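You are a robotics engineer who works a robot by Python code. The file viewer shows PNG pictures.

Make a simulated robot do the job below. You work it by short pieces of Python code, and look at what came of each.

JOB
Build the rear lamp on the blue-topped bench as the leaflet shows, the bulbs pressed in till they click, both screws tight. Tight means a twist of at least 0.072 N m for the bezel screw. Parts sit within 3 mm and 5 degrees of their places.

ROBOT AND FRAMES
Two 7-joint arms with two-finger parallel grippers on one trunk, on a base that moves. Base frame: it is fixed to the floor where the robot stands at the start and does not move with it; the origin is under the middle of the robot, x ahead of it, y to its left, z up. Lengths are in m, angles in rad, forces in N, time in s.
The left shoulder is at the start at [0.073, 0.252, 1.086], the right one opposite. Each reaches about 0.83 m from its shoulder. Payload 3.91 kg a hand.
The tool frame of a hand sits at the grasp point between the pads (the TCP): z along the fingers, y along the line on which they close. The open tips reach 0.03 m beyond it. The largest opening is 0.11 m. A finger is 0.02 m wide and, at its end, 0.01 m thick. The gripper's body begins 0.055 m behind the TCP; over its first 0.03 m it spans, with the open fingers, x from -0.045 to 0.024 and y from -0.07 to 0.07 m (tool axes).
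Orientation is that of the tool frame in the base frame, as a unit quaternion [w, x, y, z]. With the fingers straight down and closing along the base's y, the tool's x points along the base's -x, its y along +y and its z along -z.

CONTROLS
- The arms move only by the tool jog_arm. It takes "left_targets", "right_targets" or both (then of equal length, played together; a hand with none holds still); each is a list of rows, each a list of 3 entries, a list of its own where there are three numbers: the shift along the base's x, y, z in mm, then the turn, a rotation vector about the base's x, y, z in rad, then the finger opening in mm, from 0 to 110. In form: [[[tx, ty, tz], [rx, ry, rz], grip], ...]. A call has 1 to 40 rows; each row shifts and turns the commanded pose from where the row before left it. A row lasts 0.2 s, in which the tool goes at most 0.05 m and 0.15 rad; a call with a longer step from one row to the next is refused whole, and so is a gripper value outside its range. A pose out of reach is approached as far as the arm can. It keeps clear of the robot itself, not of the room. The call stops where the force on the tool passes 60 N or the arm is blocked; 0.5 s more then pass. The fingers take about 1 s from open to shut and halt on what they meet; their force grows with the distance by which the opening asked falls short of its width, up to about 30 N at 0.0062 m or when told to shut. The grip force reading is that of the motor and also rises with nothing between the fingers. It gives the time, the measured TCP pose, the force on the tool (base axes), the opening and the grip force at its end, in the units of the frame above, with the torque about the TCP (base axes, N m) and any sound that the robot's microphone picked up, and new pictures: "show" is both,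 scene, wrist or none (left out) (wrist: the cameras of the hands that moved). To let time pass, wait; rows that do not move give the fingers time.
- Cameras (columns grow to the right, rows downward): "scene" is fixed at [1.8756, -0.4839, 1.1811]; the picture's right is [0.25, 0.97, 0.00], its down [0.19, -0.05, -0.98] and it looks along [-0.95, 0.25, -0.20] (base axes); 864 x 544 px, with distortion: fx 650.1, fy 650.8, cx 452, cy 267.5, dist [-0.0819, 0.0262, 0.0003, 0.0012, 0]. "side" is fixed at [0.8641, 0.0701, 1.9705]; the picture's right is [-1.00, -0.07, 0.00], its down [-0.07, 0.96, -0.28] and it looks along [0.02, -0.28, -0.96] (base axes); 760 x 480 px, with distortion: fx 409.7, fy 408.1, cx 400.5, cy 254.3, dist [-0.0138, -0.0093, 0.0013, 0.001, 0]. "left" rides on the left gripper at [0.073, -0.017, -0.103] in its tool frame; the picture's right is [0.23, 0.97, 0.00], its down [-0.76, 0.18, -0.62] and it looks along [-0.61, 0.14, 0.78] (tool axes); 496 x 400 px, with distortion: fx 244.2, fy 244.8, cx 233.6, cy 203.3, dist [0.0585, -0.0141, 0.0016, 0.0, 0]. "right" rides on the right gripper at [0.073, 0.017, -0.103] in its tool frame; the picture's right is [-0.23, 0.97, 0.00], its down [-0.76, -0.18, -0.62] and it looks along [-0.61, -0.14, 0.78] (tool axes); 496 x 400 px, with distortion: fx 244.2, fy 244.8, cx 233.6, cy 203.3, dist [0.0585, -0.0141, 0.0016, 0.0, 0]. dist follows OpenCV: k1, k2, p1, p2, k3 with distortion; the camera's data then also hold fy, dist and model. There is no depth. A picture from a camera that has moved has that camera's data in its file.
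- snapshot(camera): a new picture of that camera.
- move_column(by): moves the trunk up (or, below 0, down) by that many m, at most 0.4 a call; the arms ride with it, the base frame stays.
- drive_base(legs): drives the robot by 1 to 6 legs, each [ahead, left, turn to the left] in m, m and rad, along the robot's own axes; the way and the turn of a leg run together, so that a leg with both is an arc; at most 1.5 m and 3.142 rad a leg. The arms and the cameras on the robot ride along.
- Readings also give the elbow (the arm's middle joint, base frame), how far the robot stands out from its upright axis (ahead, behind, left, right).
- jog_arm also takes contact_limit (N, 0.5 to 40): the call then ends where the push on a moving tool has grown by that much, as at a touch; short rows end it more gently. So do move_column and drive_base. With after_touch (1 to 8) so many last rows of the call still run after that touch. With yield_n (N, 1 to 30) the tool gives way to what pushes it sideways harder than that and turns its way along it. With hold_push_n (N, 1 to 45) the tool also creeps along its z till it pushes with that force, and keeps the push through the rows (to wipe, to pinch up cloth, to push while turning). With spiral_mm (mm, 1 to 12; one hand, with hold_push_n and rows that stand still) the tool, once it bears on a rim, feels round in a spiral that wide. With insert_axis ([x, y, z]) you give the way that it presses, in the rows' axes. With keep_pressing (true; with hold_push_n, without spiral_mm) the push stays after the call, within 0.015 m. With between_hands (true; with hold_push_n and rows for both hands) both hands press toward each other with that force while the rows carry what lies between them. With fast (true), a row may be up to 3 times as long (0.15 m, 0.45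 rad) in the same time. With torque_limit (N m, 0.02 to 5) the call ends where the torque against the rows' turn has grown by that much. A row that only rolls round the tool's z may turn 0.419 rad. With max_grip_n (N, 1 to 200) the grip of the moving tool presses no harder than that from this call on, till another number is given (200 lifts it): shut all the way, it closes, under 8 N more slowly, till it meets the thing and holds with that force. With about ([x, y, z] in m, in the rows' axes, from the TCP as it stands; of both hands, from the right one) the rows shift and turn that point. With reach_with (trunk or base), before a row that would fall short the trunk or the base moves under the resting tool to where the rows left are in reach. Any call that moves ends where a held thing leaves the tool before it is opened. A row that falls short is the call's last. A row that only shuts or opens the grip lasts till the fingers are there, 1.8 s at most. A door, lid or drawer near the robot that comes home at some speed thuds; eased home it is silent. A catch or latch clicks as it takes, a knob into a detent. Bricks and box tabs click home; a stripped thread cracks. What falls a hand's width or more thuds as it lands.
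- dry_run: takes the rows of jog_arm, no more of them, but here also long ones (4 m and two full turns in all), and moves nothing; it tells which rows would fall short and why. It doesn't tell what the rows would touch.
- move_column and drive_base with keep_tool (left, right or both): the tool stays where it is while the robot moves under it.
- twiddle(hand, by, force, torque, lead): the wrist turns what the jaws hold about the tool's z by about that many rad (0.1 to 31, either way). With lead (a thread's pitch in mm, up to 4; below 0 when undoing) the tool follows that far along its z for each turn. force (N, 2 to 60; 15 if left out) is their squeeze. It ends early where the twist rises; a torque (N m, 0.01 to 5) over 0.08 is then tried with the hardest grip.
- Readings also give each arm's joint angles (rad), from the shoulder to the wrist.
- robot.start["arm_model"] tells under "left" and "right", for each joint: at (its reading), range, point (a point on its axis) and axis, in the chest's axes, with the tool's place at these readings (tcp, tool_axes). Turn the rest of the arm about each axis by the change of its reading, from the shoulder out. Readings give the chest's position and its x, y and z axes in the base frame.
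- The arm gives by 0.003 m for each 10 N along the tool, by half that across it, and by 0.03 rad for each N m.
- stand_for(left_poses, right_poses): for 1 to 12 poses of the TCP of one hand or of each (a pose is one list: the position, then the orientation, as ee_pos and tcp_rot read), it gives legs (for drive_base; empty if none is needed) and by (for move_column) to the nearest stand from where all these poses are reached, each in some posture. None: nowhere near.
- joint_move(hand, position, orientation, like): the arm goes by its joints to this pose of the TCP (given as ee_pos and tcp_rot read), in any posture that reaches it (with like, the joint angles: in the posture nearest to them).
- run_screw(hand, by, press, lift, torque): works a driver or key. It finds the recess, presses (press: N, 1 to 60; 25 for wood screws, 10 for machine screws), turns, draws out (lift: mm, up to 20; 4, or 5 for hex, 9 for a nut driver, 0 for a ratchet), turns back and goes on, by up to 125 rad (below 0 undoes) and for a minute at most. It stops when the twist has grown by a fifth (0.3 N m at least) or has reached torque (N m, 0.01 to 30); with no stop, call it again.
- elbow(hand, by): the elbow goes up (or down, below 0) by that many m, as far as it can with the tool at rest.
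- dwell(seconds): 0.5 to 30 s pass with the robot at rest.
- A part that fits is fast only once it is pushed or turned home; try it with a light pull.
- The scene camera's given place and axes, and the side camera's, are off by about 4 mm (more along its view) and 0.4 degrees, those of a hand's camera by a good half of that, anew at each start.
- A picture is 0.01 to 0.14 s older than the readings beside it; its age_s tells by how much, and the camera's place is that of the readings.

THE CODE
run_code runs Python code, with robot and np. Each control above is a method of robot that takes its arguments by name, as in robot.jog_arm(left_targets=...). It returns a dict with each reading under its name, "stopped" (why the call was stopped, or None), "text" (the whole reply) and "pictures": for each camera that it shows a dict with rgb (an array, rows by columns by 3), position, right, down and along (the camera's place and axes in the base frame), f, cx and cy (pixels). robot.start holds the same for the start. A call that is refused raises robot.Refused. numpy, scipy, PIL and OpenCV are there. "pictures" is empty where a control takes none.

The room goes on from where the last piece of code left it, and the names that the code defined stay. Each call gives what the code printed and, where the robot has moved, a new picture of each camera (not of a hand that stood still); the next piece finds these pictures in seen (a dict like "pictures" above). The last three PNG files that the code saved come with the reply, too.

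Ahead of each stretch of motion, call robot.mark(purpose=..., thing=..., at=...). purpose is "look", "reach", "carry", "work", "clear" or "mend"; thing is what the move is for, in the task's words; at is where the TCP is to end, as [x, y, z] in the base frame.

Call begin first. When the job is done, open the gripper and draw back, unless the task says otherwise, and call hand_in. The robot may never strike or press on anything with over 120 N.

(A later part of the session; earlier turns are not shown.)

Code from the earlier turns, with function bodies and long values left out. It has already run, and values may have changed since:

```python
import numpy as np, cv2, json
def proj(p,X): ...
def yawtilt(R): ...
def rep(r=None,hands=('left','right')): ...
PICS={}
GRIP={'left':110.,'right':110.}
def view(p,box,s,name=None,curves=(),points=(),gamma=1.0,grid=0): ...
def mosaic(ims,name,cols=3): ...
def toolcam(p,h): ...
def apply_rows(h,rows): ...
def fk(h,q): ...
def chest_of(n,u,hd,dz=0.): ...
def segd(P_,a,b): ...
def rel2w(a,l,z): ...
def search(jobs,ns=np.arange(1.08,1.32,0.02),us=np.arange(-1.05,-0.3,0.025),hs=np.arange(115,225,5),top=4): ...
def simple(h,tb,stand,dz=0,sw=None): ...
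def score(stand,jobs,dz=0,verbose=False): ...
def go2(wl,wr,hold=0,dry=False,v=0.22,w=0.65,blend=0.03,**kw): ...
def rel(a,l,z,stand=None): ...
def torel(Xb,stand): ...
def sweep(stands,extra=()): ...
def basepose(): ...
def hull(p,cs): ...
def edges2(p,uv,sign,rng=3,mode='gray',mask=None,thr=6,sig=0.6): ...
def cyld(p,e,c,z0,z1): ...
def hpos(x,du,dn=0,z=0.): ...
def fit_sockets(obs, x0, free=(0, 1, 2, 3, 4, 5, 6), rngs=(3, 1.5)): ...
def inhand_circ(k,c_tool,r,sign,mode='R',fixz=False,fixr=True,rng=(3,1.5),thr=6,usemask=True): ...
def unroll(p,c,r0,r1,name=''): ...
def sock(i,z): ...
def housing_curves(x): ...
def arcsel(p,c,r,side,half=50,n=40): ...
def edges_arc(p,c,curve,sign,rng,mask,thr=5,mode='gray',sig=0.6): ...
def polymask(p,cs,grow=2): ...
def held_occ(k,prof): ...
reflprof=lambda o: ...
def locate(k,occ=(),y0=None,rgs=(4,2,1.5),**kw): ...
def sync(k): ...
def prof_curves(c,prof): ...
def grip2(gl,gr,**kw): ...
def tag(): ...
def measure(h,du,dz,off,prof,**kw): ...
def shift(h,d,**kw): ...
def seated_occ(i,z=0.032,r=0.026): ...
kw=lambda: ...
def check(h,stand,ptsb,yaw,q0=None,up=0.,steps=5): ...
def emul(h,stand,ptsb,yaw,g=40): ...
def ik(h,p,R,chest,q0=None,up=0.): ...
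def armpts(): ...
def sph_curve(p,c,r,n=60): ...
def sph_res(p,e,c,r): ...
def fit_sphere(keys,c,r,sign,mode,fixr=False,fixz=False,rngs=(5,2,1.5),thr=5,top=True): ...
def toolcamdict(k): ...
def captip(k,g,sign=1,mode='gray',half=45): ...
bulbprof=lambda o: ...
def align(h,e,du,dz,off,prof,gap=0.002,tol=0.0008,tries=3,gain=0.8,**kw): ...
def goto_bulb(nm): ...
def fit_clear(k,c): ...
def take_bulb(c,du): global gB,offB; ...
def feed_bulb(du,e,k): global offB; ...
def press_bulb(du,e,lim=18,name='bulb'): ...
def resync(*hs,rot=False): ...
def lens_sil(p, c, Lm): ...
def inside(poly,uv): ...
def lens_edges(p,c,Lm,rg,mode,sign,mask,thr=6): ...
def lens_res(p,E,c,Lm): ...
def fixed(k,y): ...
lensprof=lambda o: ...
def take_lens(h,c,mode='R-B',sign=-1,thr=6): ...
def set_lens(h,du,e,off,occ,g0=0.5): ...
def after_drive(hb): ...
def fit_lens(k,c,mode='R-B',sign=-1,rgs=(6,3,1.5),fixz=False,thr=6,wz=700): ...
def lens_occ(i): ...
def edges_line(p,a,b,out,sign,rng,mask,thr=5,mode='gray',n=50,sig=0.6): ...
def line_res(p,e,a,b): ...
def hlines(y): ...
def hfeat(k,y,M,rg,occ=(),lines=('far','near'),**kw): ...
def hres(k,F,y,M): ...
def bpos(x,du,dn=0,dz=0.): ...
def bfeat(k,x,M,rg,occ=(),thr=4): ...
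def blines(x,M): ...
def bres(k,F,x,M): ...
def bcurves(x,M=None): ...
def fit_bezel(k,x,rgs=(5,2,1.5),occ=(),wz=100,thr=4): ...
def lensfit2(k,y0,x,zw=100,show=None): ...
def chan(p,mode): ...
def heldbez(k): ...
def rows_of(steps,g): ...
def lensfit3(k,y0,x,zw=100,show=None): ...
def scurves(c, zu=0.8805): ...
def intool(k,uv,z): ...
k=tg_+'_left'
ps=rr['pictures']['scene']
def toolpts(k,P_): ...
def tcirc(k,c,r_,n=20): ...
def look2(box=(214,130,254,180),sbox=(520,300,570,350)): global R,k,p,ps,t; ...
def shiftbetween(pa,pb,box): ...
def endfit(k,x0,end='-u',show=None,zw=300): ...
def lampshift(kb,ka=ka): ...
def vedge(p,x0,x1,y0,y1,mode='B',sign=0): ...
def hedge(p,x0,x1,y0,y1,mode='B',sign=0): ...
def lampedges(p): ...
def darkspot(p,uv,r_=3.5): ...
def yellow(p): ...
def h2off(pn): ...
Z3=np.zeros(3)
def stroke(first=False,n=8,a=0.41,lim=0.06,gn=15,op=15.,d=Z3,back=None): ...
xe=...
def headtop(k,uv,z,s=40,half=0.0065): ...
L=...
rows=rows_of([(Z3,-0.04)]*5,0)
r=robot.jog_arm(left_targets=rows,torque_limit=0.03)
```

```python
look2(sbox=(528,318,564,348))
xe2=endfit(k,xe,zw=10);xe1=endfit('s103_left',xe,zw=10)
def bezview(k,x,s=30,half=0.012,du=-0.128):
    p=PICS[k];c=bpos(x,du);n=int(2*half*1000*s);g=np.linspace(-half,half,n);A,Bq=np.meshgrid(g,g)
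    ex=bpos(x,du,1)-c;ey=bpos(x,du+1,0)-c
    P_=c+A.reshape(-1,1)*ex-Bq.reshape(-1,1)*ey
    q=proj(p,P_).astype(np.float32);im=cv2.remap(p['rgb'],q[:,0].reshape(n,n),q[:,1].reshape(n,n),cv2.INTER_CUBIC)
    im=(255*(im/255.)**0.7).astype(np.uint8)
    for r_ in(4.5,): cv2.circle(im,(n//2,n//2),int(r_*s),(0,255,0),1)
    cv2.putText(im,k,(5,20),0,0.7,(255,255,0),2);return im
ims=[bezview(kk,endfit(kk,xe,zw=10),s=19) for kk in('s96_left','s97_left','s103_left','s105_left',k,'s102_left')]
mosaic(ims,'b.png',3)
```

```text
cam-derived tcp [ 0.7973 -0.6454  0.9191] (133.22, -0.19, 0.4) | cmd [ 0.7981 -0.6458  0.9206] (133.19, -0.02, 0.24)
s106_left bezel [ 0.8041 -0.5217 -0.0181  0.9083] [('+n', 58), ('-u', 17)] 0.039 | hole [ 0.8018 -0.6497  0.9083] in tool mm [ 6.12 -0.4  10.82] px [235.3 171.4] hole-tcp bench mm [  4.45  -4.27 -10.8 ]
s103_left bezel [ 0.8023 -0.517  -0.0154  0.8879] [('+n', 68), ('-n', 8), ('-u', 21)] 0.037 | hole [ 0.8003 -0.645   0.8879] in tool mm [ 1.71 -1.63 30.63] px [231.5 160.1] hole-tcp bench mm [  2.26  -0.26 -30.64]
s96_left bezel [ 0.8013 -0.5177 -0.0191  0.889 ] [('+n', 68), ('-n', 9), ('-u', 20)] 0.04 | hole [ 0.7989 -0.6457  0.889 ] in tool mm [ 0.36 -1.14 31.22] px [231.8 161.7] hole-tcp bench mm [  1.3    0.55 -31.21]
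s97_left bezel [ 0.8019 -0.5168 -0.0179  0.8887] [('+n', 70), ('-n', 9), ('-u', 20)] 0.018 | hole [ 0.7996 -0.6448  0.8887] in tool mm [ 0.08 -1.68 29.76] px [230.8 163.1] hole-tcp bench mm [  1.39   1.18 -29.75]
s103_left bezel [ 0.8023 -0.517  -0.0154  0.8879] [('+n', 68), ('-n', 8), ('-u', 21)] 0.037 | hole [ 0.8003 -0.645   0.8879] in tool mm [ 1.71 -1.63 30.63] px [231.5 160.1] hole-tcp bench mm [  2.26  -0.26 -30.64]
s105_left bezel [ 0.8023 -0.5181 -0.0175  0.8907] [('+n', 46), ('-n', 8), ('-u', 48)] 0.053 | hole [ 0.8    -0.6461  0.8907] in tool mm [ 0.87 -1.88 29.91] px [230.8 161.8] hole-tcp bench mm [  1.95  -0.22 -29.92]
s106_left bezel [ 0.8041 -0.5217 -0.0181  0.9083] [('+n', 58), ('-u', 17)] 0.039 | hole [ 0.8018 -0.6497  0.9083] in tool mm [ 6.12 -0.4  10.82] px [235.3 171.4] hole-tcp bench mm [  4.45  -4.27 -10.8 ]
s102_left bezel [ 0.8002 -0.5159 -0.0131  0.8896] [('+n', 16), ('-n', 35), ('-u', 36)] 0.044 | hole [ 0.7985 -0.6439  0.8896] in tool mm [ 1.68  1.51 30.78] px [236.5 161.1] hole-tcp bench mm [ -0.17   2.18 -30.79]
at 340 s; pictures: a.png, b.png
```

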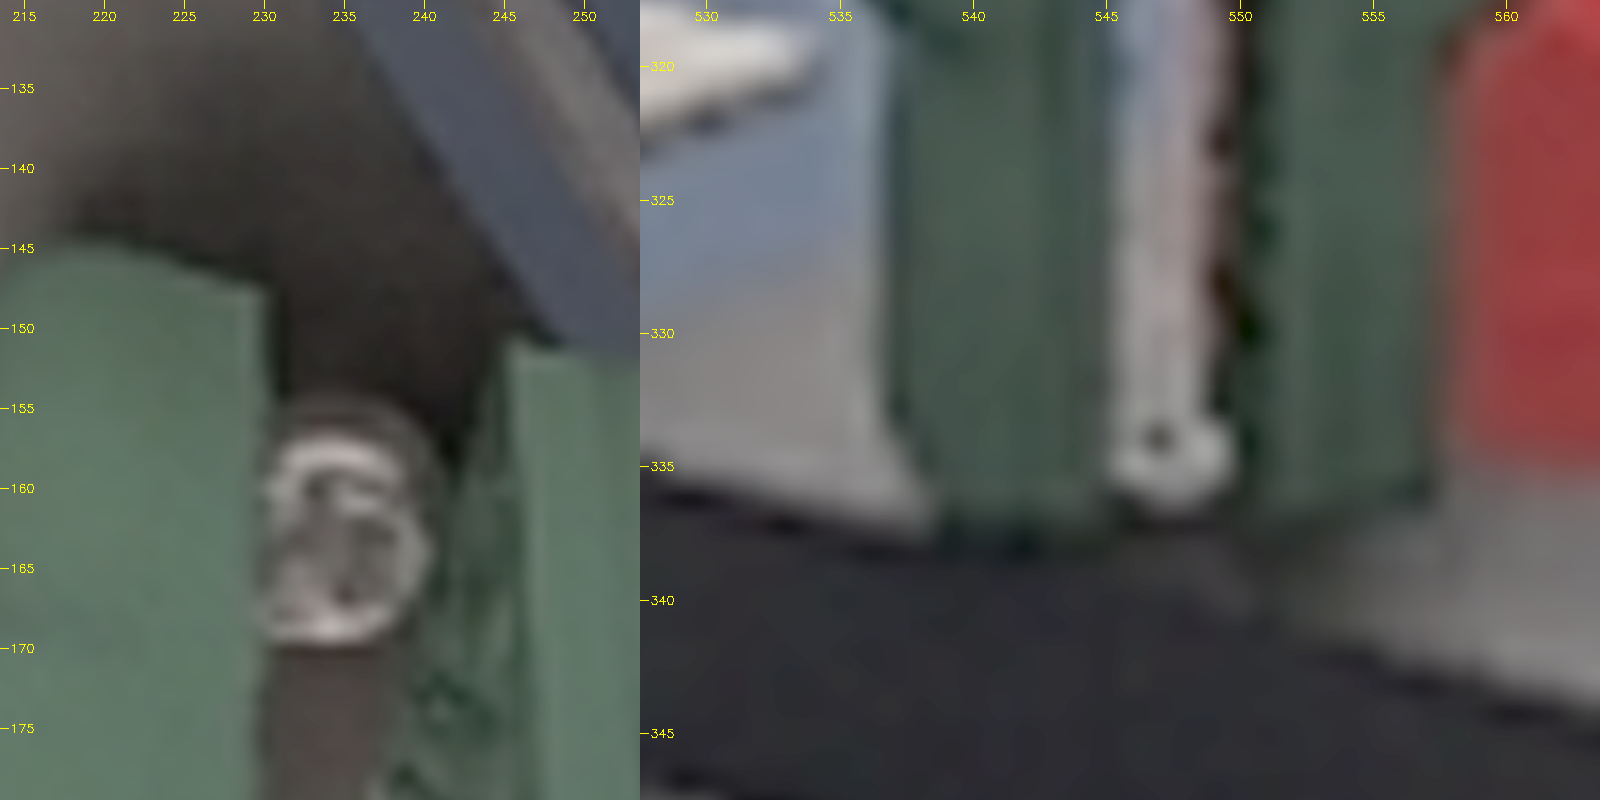

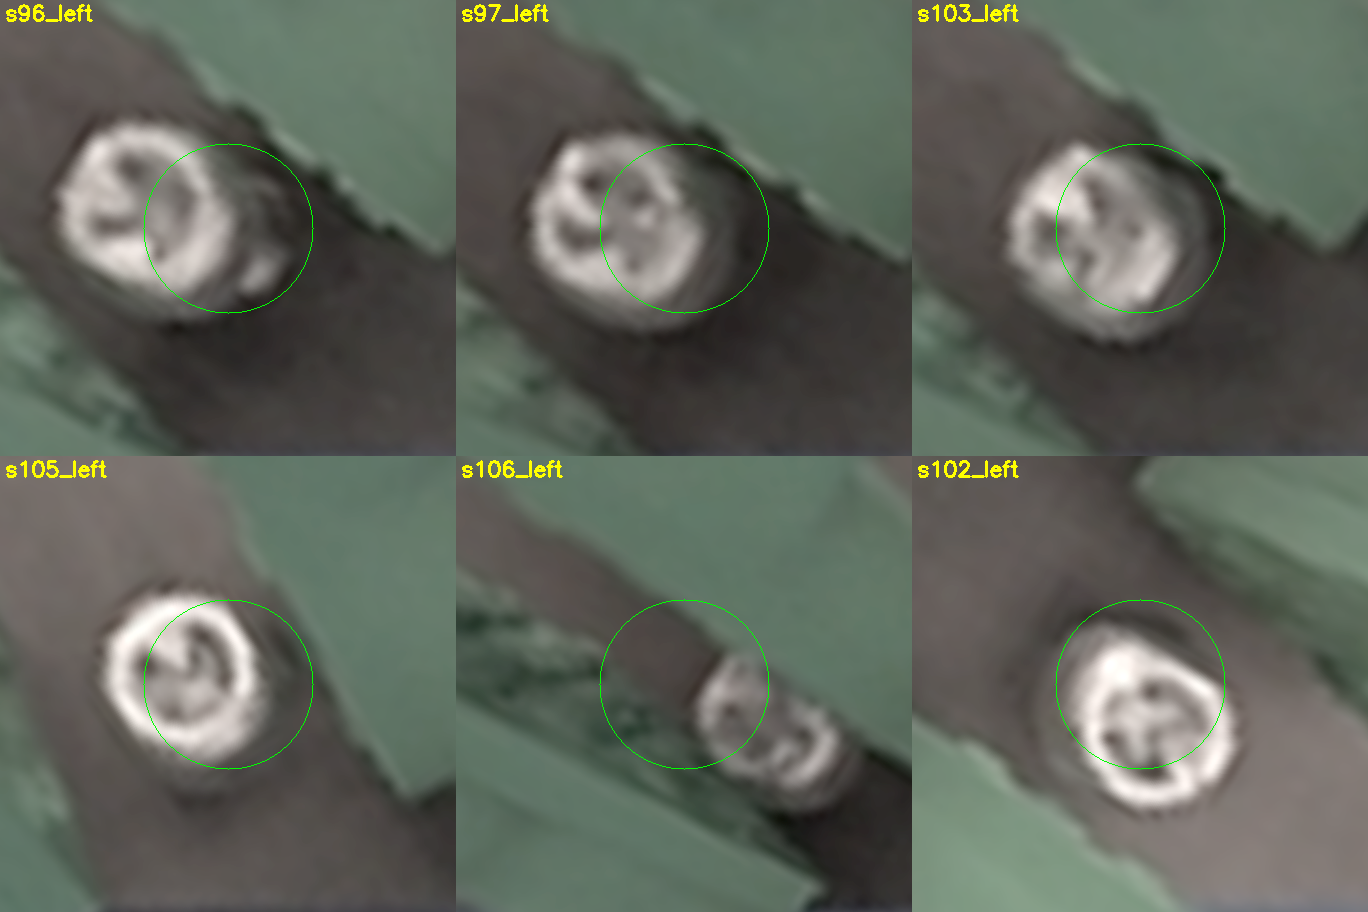

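```python
t6,R6=toolcam(PICS['s106_left'],'left')
out=[]
for zt in(0.0298,0.0306):
    x0=np.array(xe);x0[3]=t6[2]-zt;x6=endfit('s106_left',x0,zw=1e5);out.append(bezview('s106_left',x6,s=24))
im3=bezview('s103_left',endfit('s103_left',xe,zw=10),s=24);im7=bezview('s97_left',endfit('s97_left',xe,zw=10),s=24)
for im in [im7,im3]+out:
    n=im.shape[0]
    for j in range(-10,11,2): cv2.line(im,(n//2+j*24,n//2-4),(n//2+j*24,n//2+4),(255,0,255),1);cv2.line(im,(n//2-4,n//2+j*24),(n//2+4,n//2+j*24),(255,0,255),1)
mosaic([im7,im3]+out,'b.png',2)
a=[view(PICS['s%d_scene'%i],(538,328,556,342),24,None,grid=5,gamma=0.6) for i in(92,95,96,97,99,102,103,105,106)]
mosaic(a,'a.png',3)
```

```text
s106_left bezel [ 0.8018 -0.5177 -0.0181  0.8893] [('+n', 68), ('-u', 20)] 0.011 | hole [ 0.7995 -0.6457  0.8893] in tool mm [ 1.59 -1.58 29.8 ] px [231.5 161. ] hole-tcp bench mm [  2.16  -0.29 -29.8 ]
s106_left bezel [ 0.8017 -0.5175 -0.0181  0.8885] [('+n', 68), ('-u', 21)] 0.027 | hole [ 0.7994 -0.6455  0.8885] in tool mm [ 1.39 -1.64 30.59] px [231.4 160.6] hole-tcp bench mm [  2.06  -0.11 -30.6 ]
s103_left bezel [ 0.8023 -0.517  -0.0154  0.8879] [('+n', 68), ('-n', 8), ('-u', 21)] 0.037 | hole [ 0.8003 -0.645   0.8879] in tool mm [ 1.71 -1.63 30.63] px [231.5 160.1] hole-tcp bench mm [  2.26  -0.26 -30.64]
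s97_left bezel [ 0.8019 -0.5168 -0.0179  0.8887] [('+n', 70), ('-n', 9), ('-u', 20)] 0.018 | hole [ 0.7996 -0.6448  0.8887] in tool mm [ 0.08 -1.68 29.76] px [230.8 163.1] hole-tcp bench mm [  1.39   1.18 -29.75]
at 340 s; pictures: b.png, a.png
```

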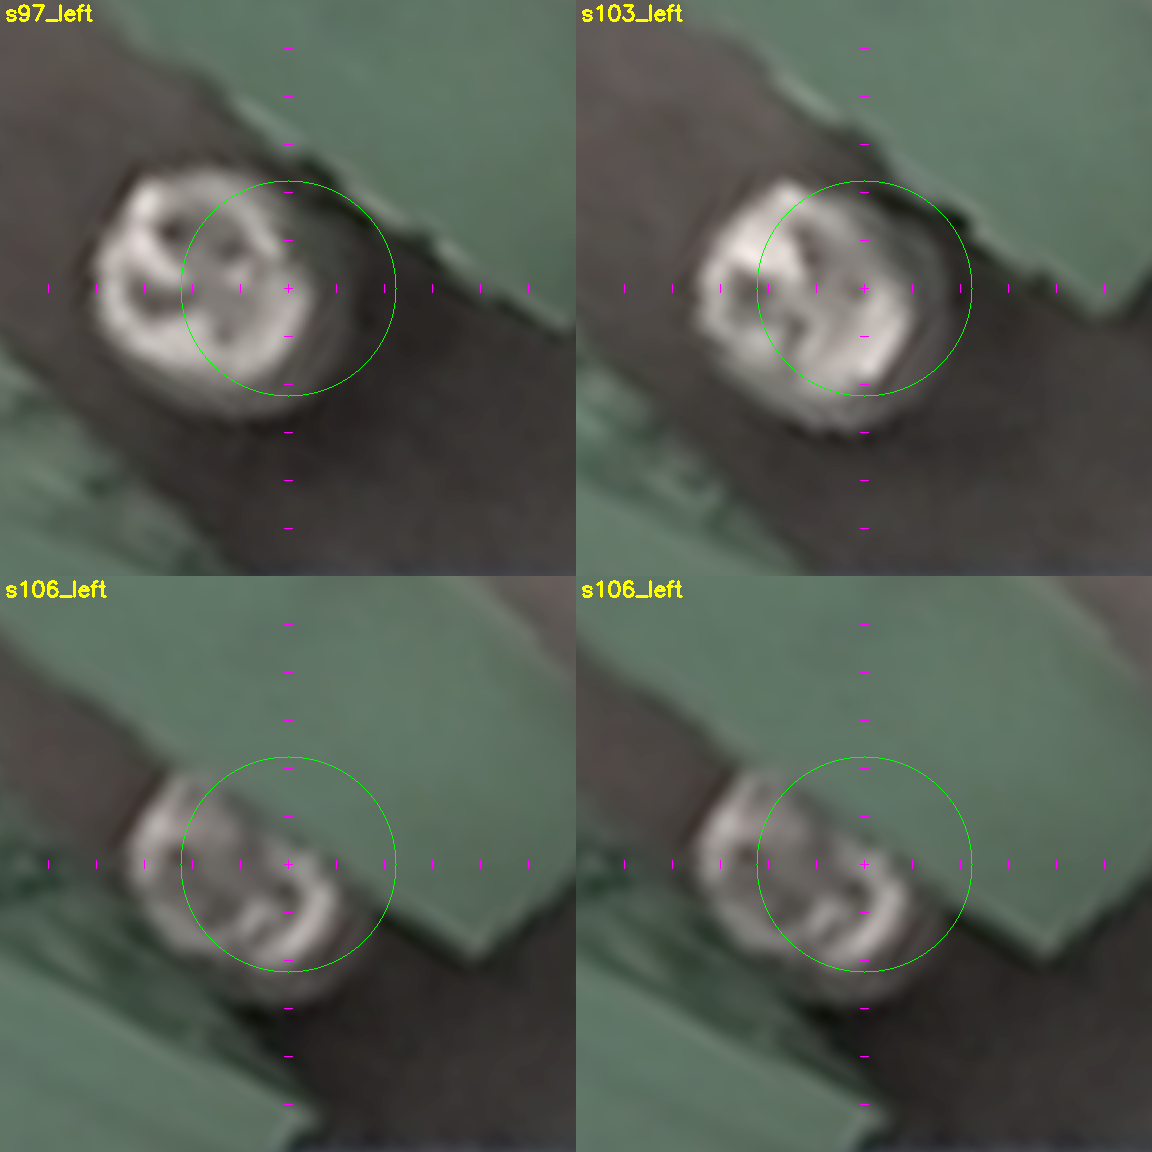

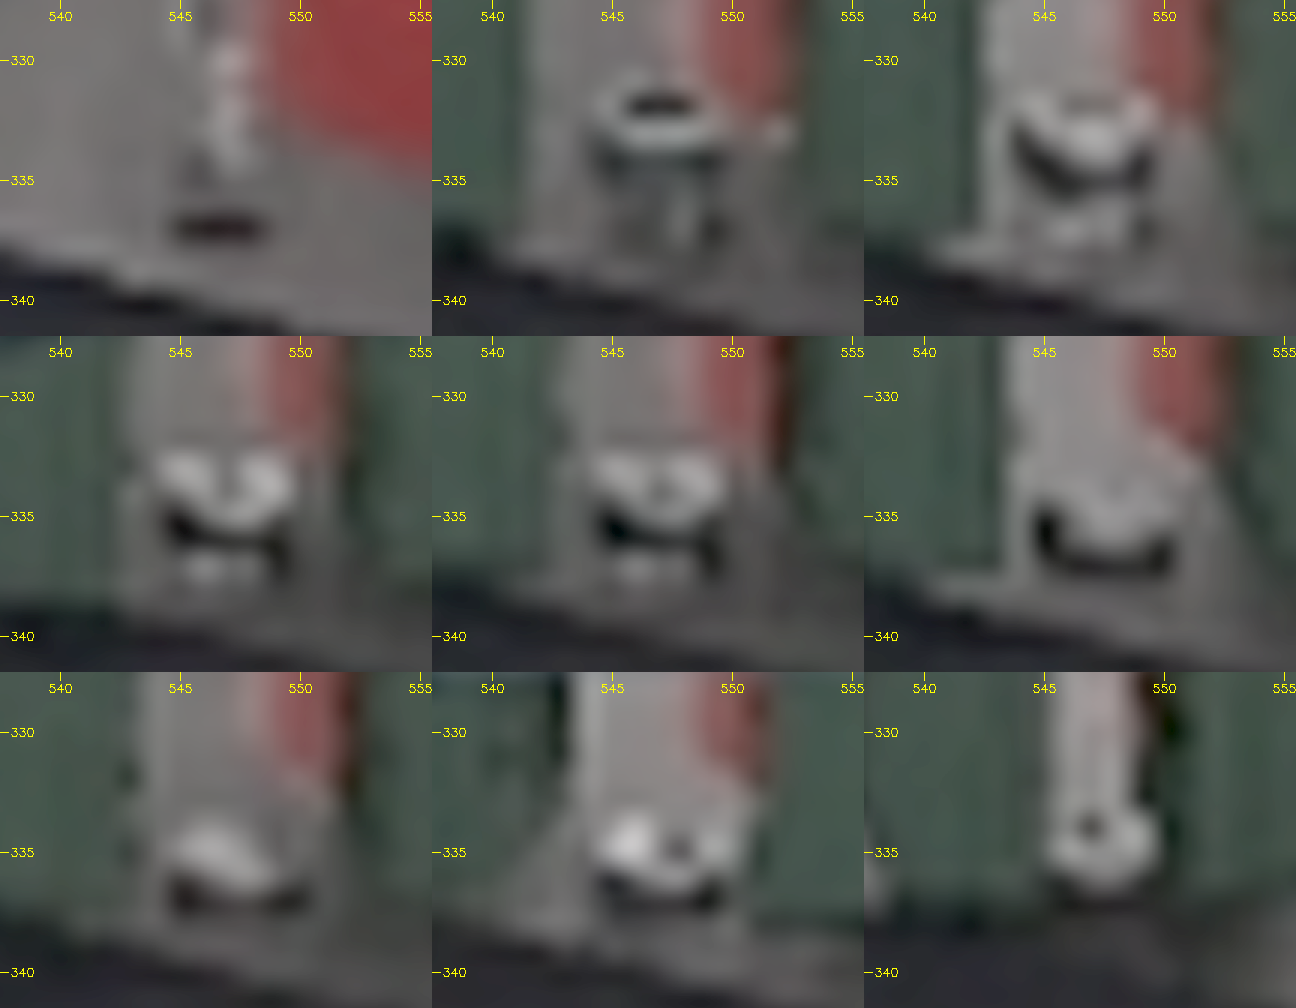

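```python
def tw(by,force=22,torque=0.12,lead=0):
    r=robot.twiddle(hand='left',by=by,force=force,torque=torque,lead=lead);rep(r,('left',))
    print([l for l in r['text'].split('\n') if not l.startswith(('left_','right_','chest','robot','stands','trunk'))])
    resync('left',rot=True);GRIP['left']=round(r['left_gripper_width']*1000,1);return r
r=tw(6.28)
look2(sbox=(528,318,564,348))
print(lampedges(ps))
x7=endfit(k,xe,zw=10)
ims=[bezview('s103_left',endfit('s103_left',xe,zw=10),s=24),bezview(k,x7,s=24)]
mosaic(ims,'b.png',2)
```

```text
t 367.3 stopped: None | base [  1.264   -0.6813 155.3773] chest [ 1.2085 -0.6595  1.0841]
  left tcp [ 0.7982 -0.6469  0.9191] (133.37, -0.15, 0.33) w 0.015 gf 0.1 F [-0.9  0.6  0.5] T [-0.016 -0.025  0.03 ] elb [ 0.764 -0.936  1.005] q [1.84, 0.658, -1.122, 2.084, -1.641, 1.92, -2.164]
  >> left_mean force : [0.2, -0.11, 0.02]
  >> right_mean force : [-0.34, 0.11, 0.27]
  >> fingers rolled : 6.283
  >> strokes : 3
['time: 367.3', 'fingers rolled: 6.283', 'strokes: 3']
   cam-derived tcp [ 0.799  -0.6475  0.919 ] (133.33, -0.11, 0.35) | cmd [ 0.799  -0.6475  0.919 ] (133.33, -0.11, 0.35)
{'bezL': 518.96, 'houL': 517.62, 'redR': 585.14, 'houEnd': 363.57, 'houSide': 363.69, 'bezEnd': 343.57, 'bezSide': 338.23, 'leaf': 534.3}
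s107_left bezel [ 0.8022 -0.5186 -0.0178  0.889 ] [('+n', 67), ('-n', 9), ('-u', 20)] 0.034 | hole [ 0.7999 -0.6466  0.889 ] in tool mm [-0.12 -1.44 29.96] px [231.2 163.3] hole-tcp bench mm [  0.87   0.91 -29.97]
s103_left bezel [ 0.8023 -0.517  -0.0154  0.8879] [('+n', 68), ('-n', 8), ('-u', 21)] 0.037 | hole [ 0.8003 -0.645   0.8879] in tool mm [ 1.71 -1.63 30.63] px [231.5 160.1] hole-tcp bench mm [  2.26  -0.26 -30.64]
at 367 s; pictures: scene, left, side, a.png, b.png
```

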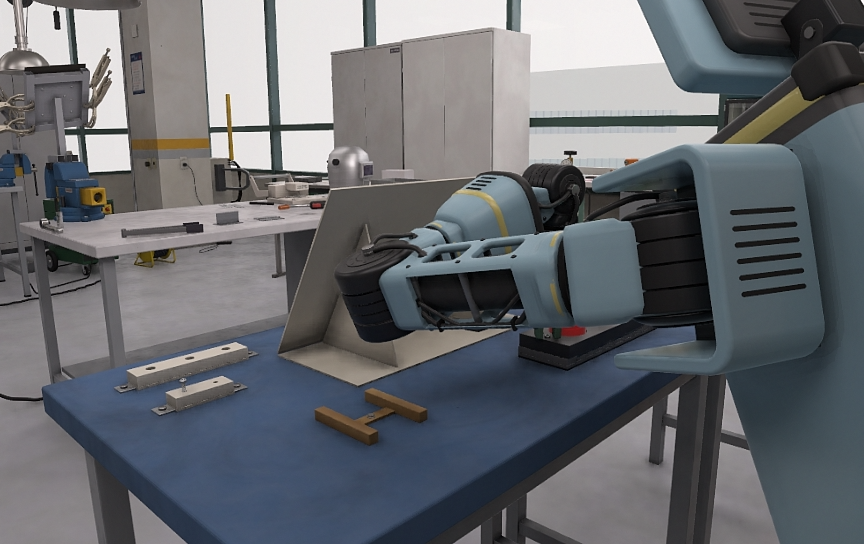

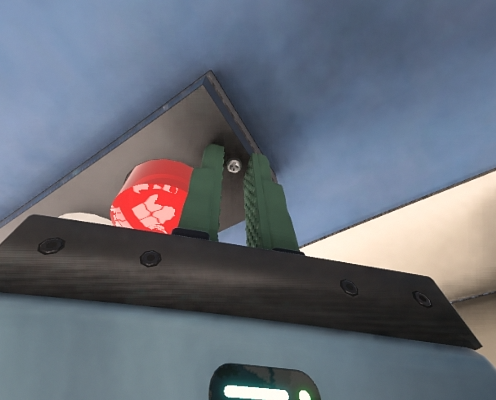

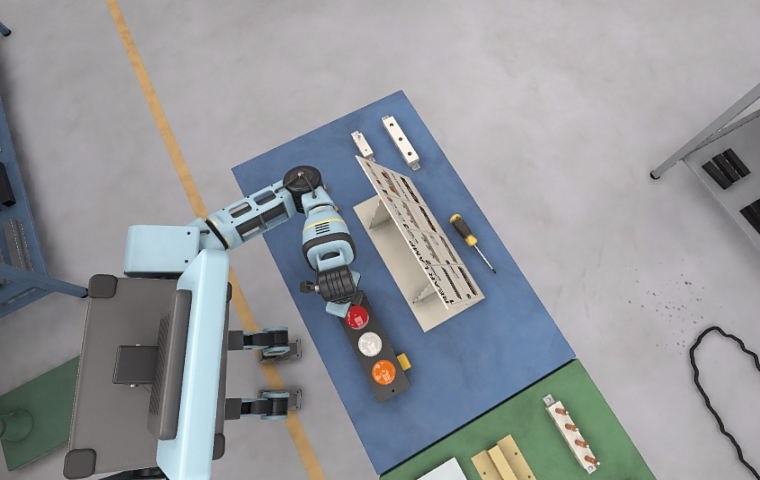

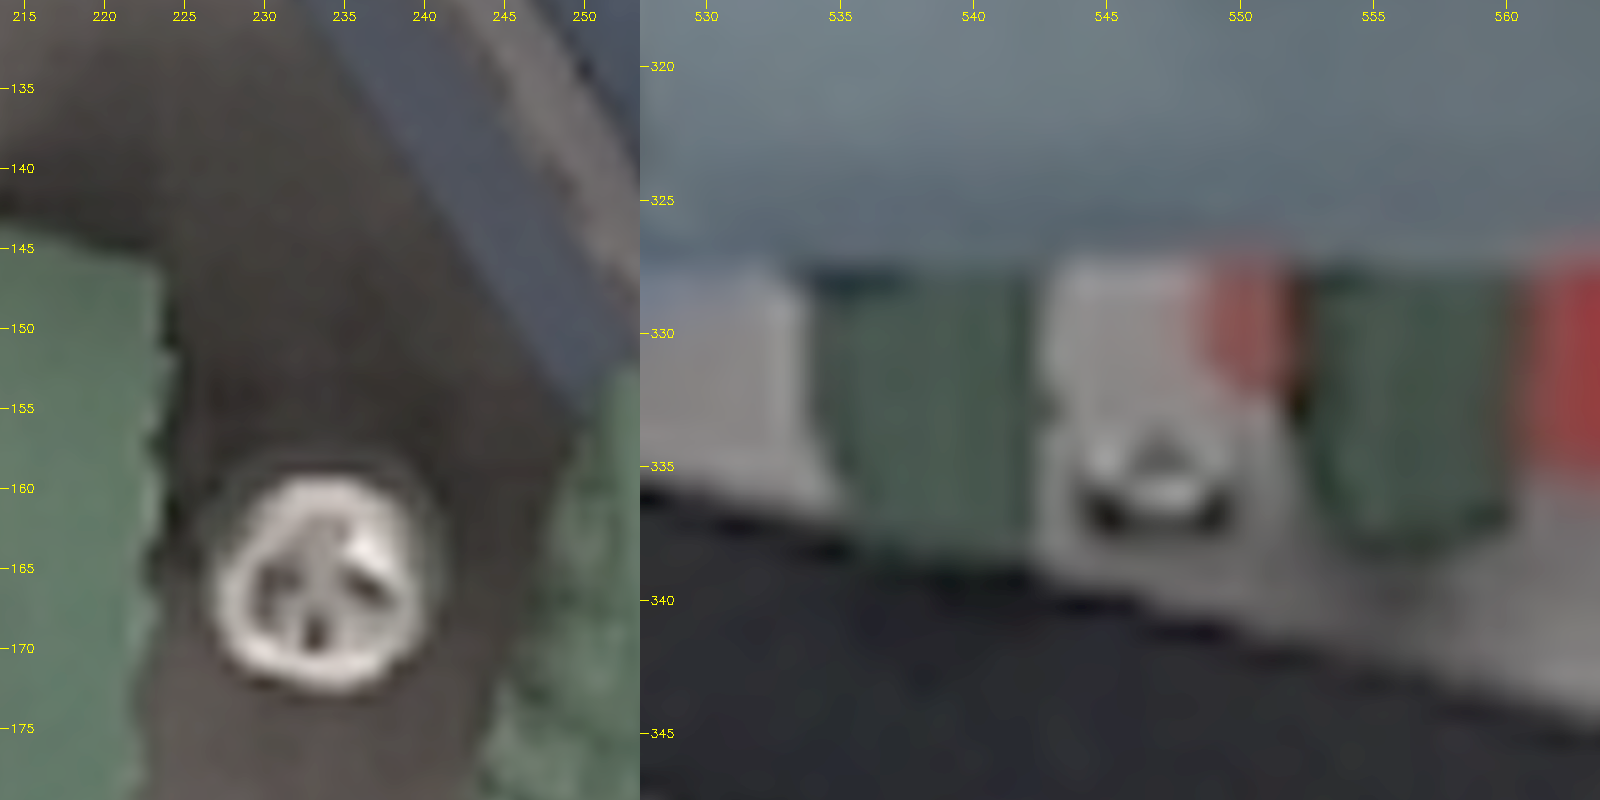

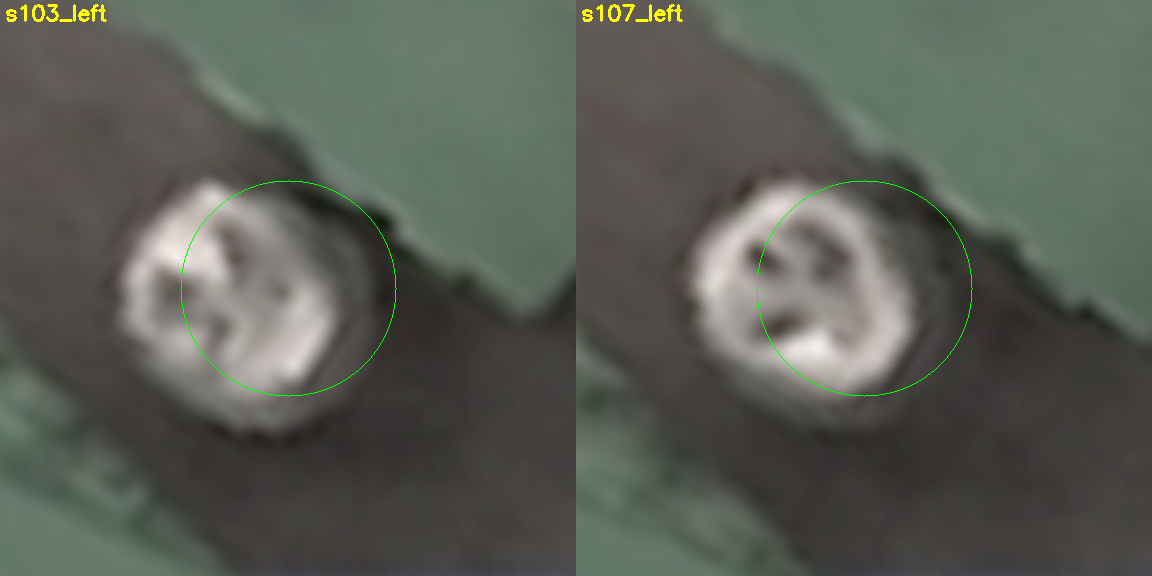

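```python
rows=rows_of([(Z3,0.3927)]*2+[(Z3,0)],GRIP['left'])+[[[0,0,0],[0,0,0],0.]]
r=robot.jog_arm(left_targets=rows,max_grip_n=200);apply_rows('left',rows);rep(r,('left',))
rows=rows_of([(Z3,-0.7854/8)]*8,0)
r=robot.jog_arm(left_targets=rows,torque_limit=0.02);apply_rows('left',rows);rep(r,('left',))
if r['stopped']: resync('left',rot=True)
look2(sbox=(528,318,564,348))
mosaic([view(PICS[kk],(222,152,246,176),20,None,gamma=0.8) for kk in('s106_left','s107_left',k)],'b.png',3)
```

```text
t 368.7 stopped: None | base [  1.2639  -0.6814 155.3773] chest [ 1.208  -0.6597  1.0831]
  left tcp [ 0.7995 -0.6463  0.9198] (178.58, -0.07, 0.61) w 0.0074 gf 29.8 F [ 0.8 -0.4  0.5] T [ 0.003 -0.014 -0.01 ] elb [ 0.76  -0.944  1.059] q [2.044, 0.707, -1.363, 2.079, -1.545, 1.749, -1.368]
  >> left_mean force : [0.19, -0.11, 0.11]
  >> right_mean force : [0.11, -0.04, 0.29]
  >> left joints allow a turn about the tool's z of : [1.571, -4.363]
t 370.0 stopped: stopped in row 3 (left hand): the torque grew by the amount asked; the commanded pose is now the measured one | base [  1.2639  -0.6814 155.3773] chest [ 1.2079 -0.6596  1.0826]
  left tcp [ 0.7988 -0.6465  0.9198] (166.15, -0.02, 0.58) w 0.0073 gf 29.4 F [0.3 0.4 0.9] T [ 0.058  0.034 -0.07 ] elb [ 0.764 -0.945  1.058] q [2.053, 0.71, -1.372, 2.08, -1.543, 1.738, -1.588]
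  >> left joints allow a turn about the tool's z of : [1.396, -4.538]
  >> stopped in row 3 (left hand) : the torque grew by the amount asked; the commanded pose is now the measured one
   cam-derived tcp [ 0.7984 -0.6451  0.9189] (166.08, -0.02, 0.35) | cmd [ 0.7984 -0.6451  0.9189] (166.08, -0.02, 0.35)
at 370 s; pictures: scene, left, side, a.png, b.png
```

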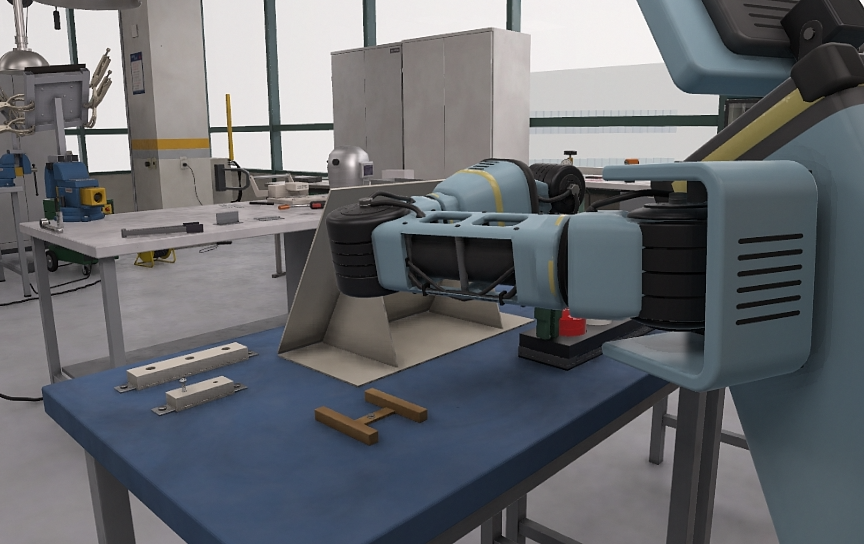

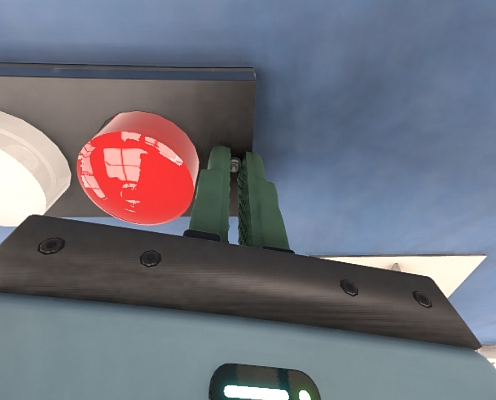

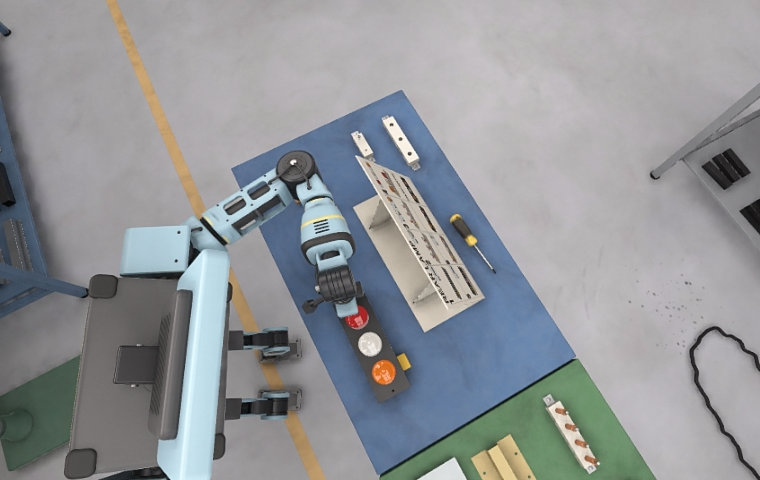

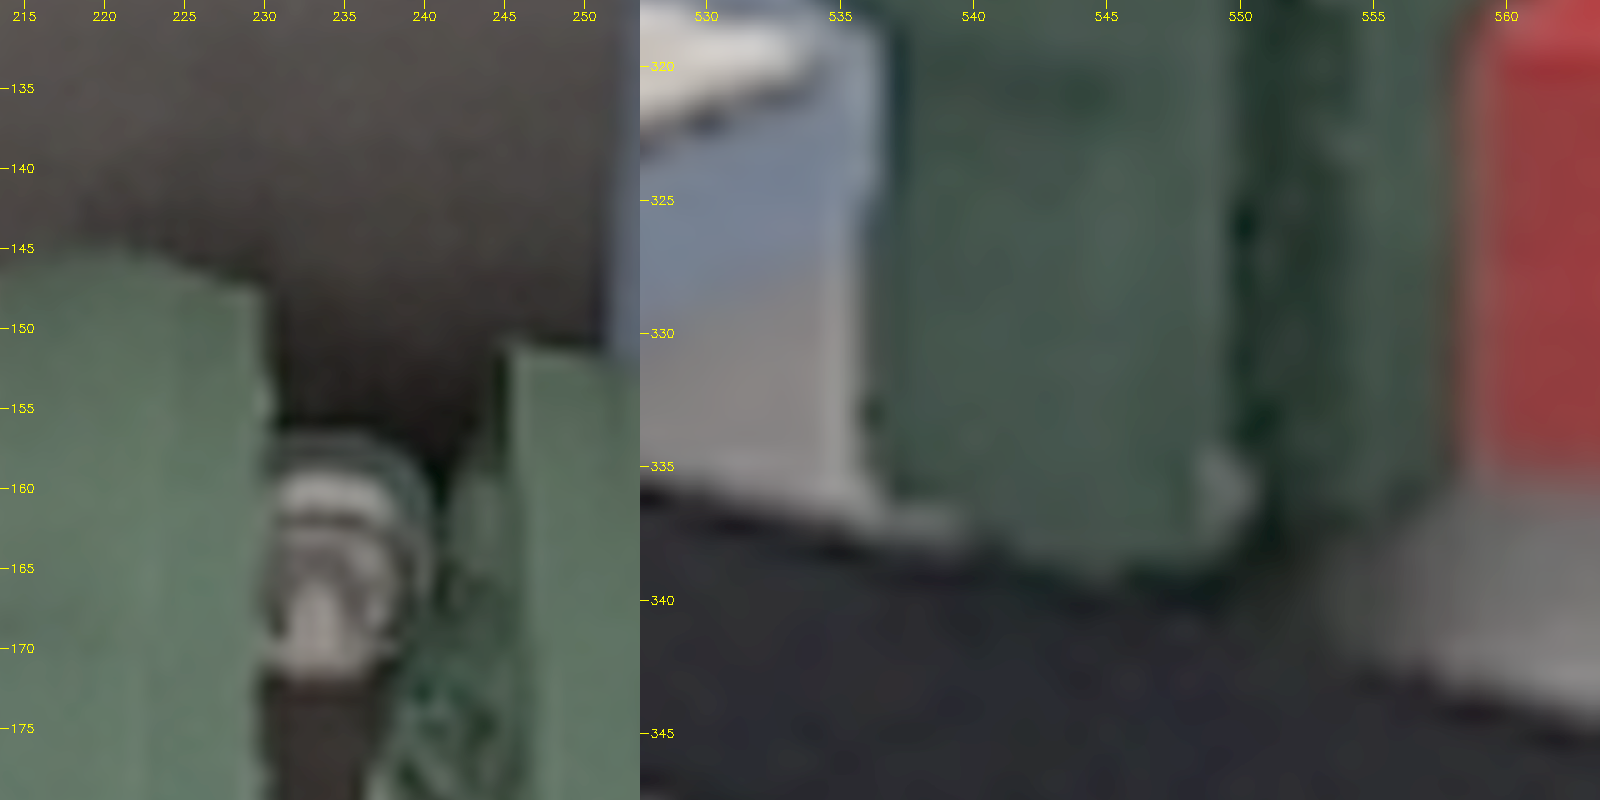

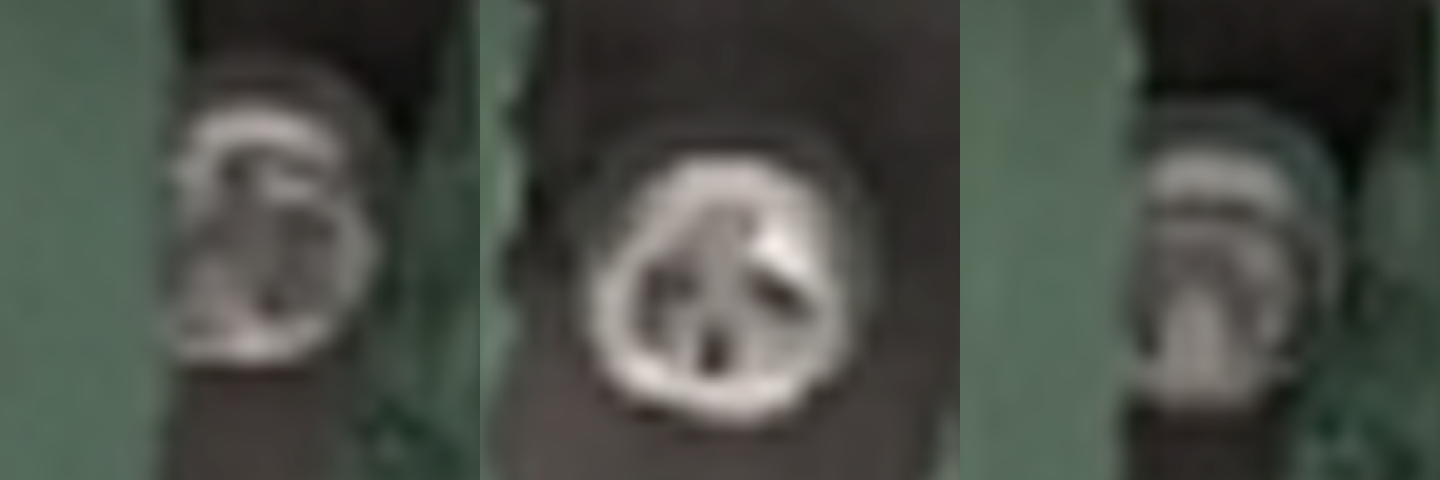

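```python
a_=np.radians(166.1-133.25)
rows=rows_of([(Z3,-a_/6)]*6,0)
r=robot.jog_arm(left_targets=rows,torque_limit=0.045);apply_rows('left',rows);rep(r,('left',))
if r['stopped']: resync('left',rot=True)
kprev=k
look2(sbox=(528,318,564,348))
mosaic([view(PICS[kk],(222,152,246,176),20,None,gamma=0.8) for kk in('s106_left','s107_left',kprev,'s101_left','s100_left',k)],'b.png',3)
```

```text
t 370.7 stopped: stopped in row 2 (left hand): the torque grew by the amount asked; the commanded pose is now the measured one | base [  1.264   -0.6813 155.3773] chest [ 1.208  -0.6596  1.0826]
  left tcp [ 0.7988 -0.6465  0.9198] (164.4, 0.07, 0.45) w 0.0073 gf 29.9 F [ 0.5 -0.5  0.2] T [ 0.008 -0.005  0.   ] elb [ 0.76  -0.945  1.056] q [2.047, 0.71, -1.365, 2.08, -1.545, 1.744, -1.621]
  >> left joints allow a turn about the tool's z of : [1.396, -4.538]
  >> stopped in row 2 (left hand) : the torque grew by the amount asked; the commanded pose is now the measured one
   cam-derived tcp [ 0.7986 -0.6461  0.9199] (164.32, -0.12, 0.35) | cmd [ 0.7986 -0.6461  0.9199] (164.32, -0.12, 0.35)
at 371 s; pictures: scene, side, a.png, b.png
```

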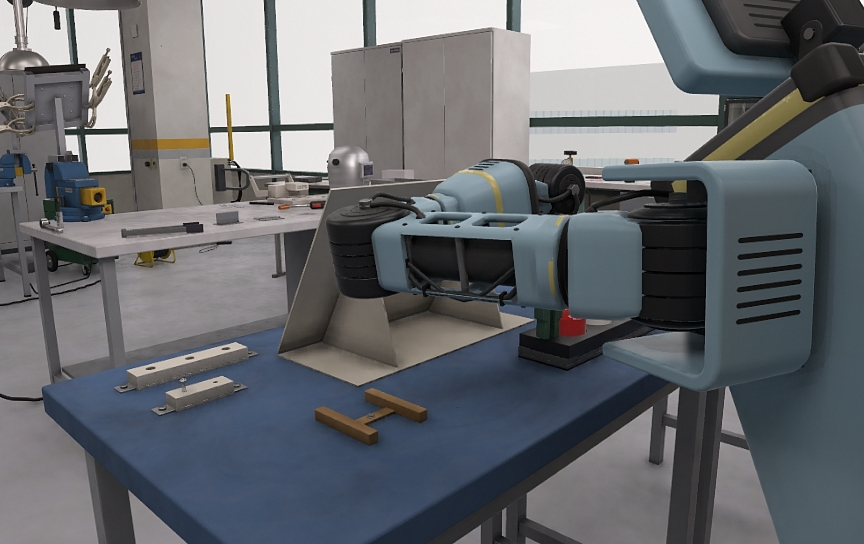

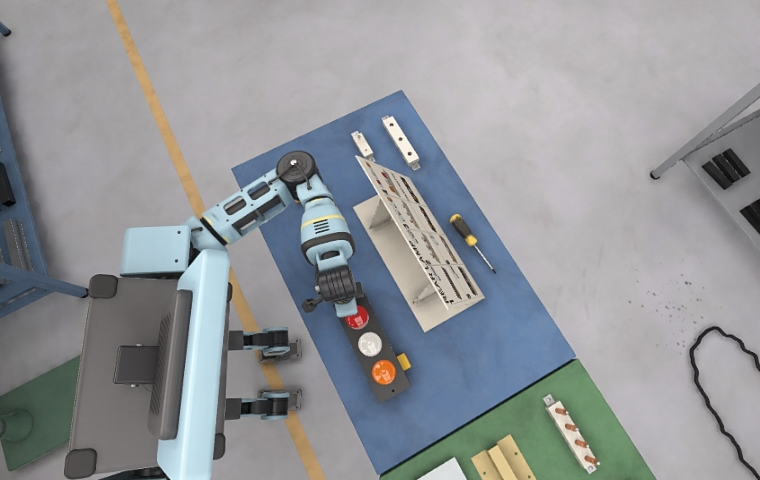

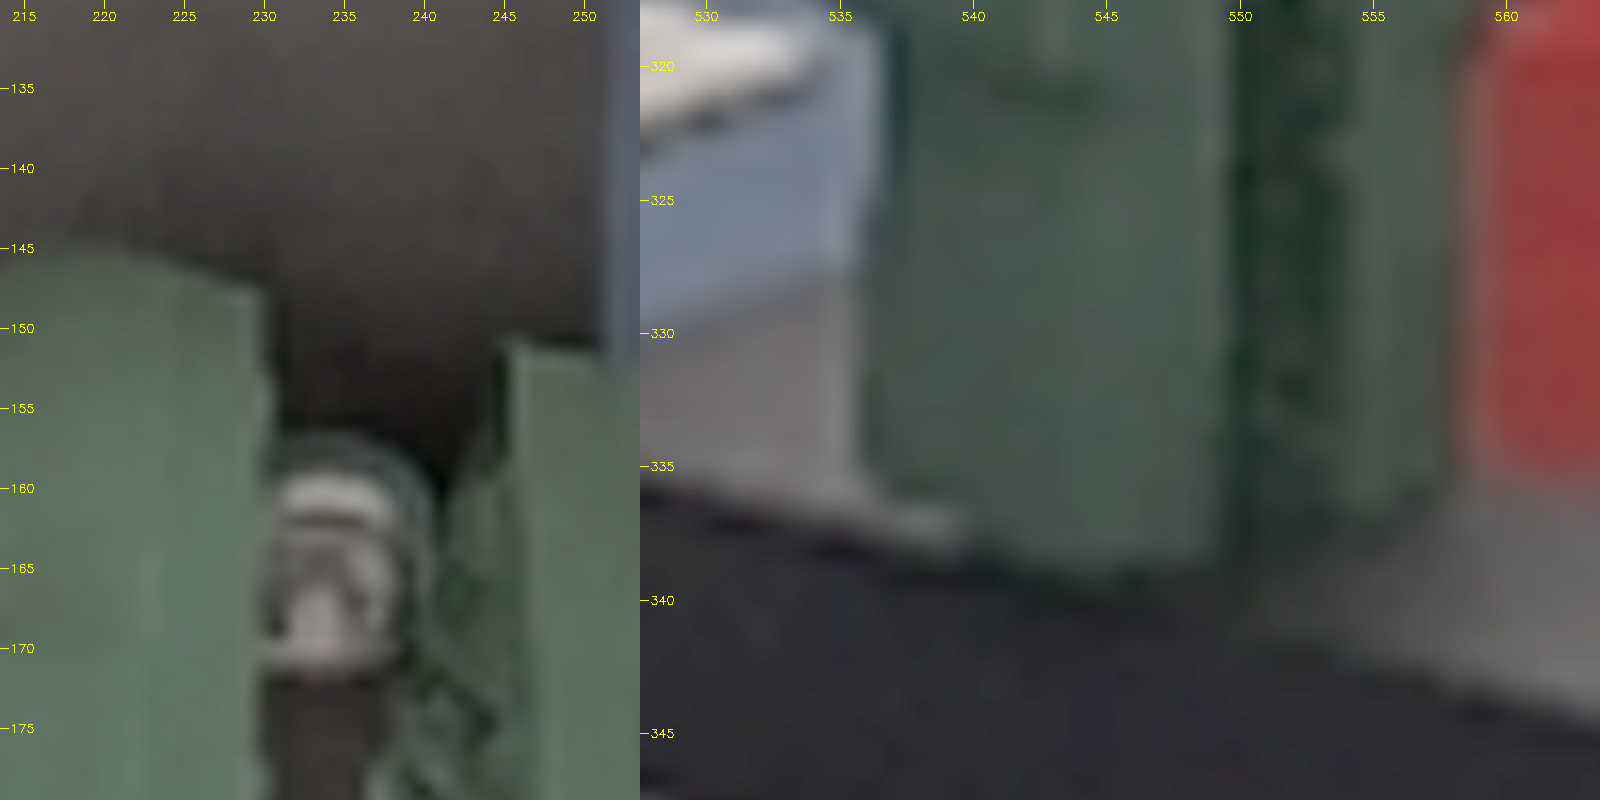

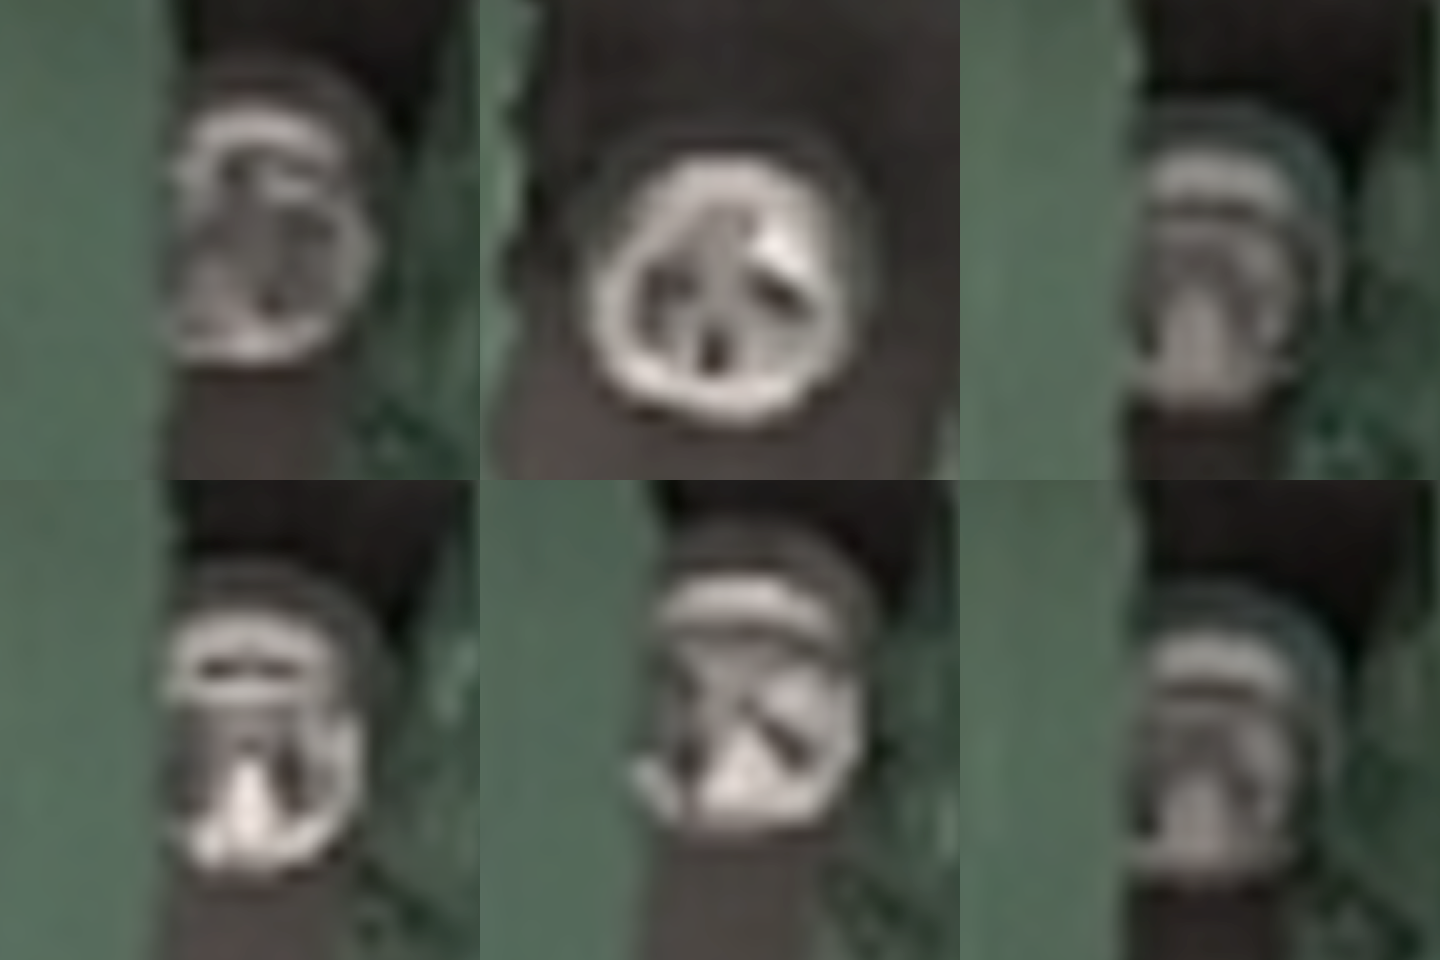

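```python
a_=np.radians(164.35-133.25)
rows=rows_of([(Z3,-a_/4)]*4,0)
r=robot.jog_arm(left_targets=rows);apply_rows('left',rows);rep(r,('left',))
kprev=k
look2(sbox=(528,318,564,348))
mosaic([view(PICS[kk],(222,152,246,176),20,None,gamma=0.8) for kk in('s106_left','s107_left',kprev,'s101_left','s100_left',k)],'b.png',3)
```

```text
t 371.9 stopped: None | base [  1.2639  -0.6814 155.3773] chest [ 1.2078 -0.6597  1.0826]
  left tcp [ 0.7984 -0.6465  0.9199] (133.01, 0.09, 0.24) w 0.0074 gf 29.7 F [-0.8 -0.5 -1.5] T [ 0.048 -0.055  0.03 ] elb [ 0.759 -0.949  1.056] q [2.033, 0.71, -1.347, 2.082, -1.553, 1.751, -2.166]
  >> left joints allow a turn about the tool's z of : [0.698, -5.061]
   cam-derived tcp [ 0.799  -0.6459  0.919 ] (133.0, -0.01, 0.22) | cmd [ 0.7986 -0.6461  0.9199] (133.22, -0.12, 0.35)
at 372 s; pictures: scene, left, side, a.png, b.png
```

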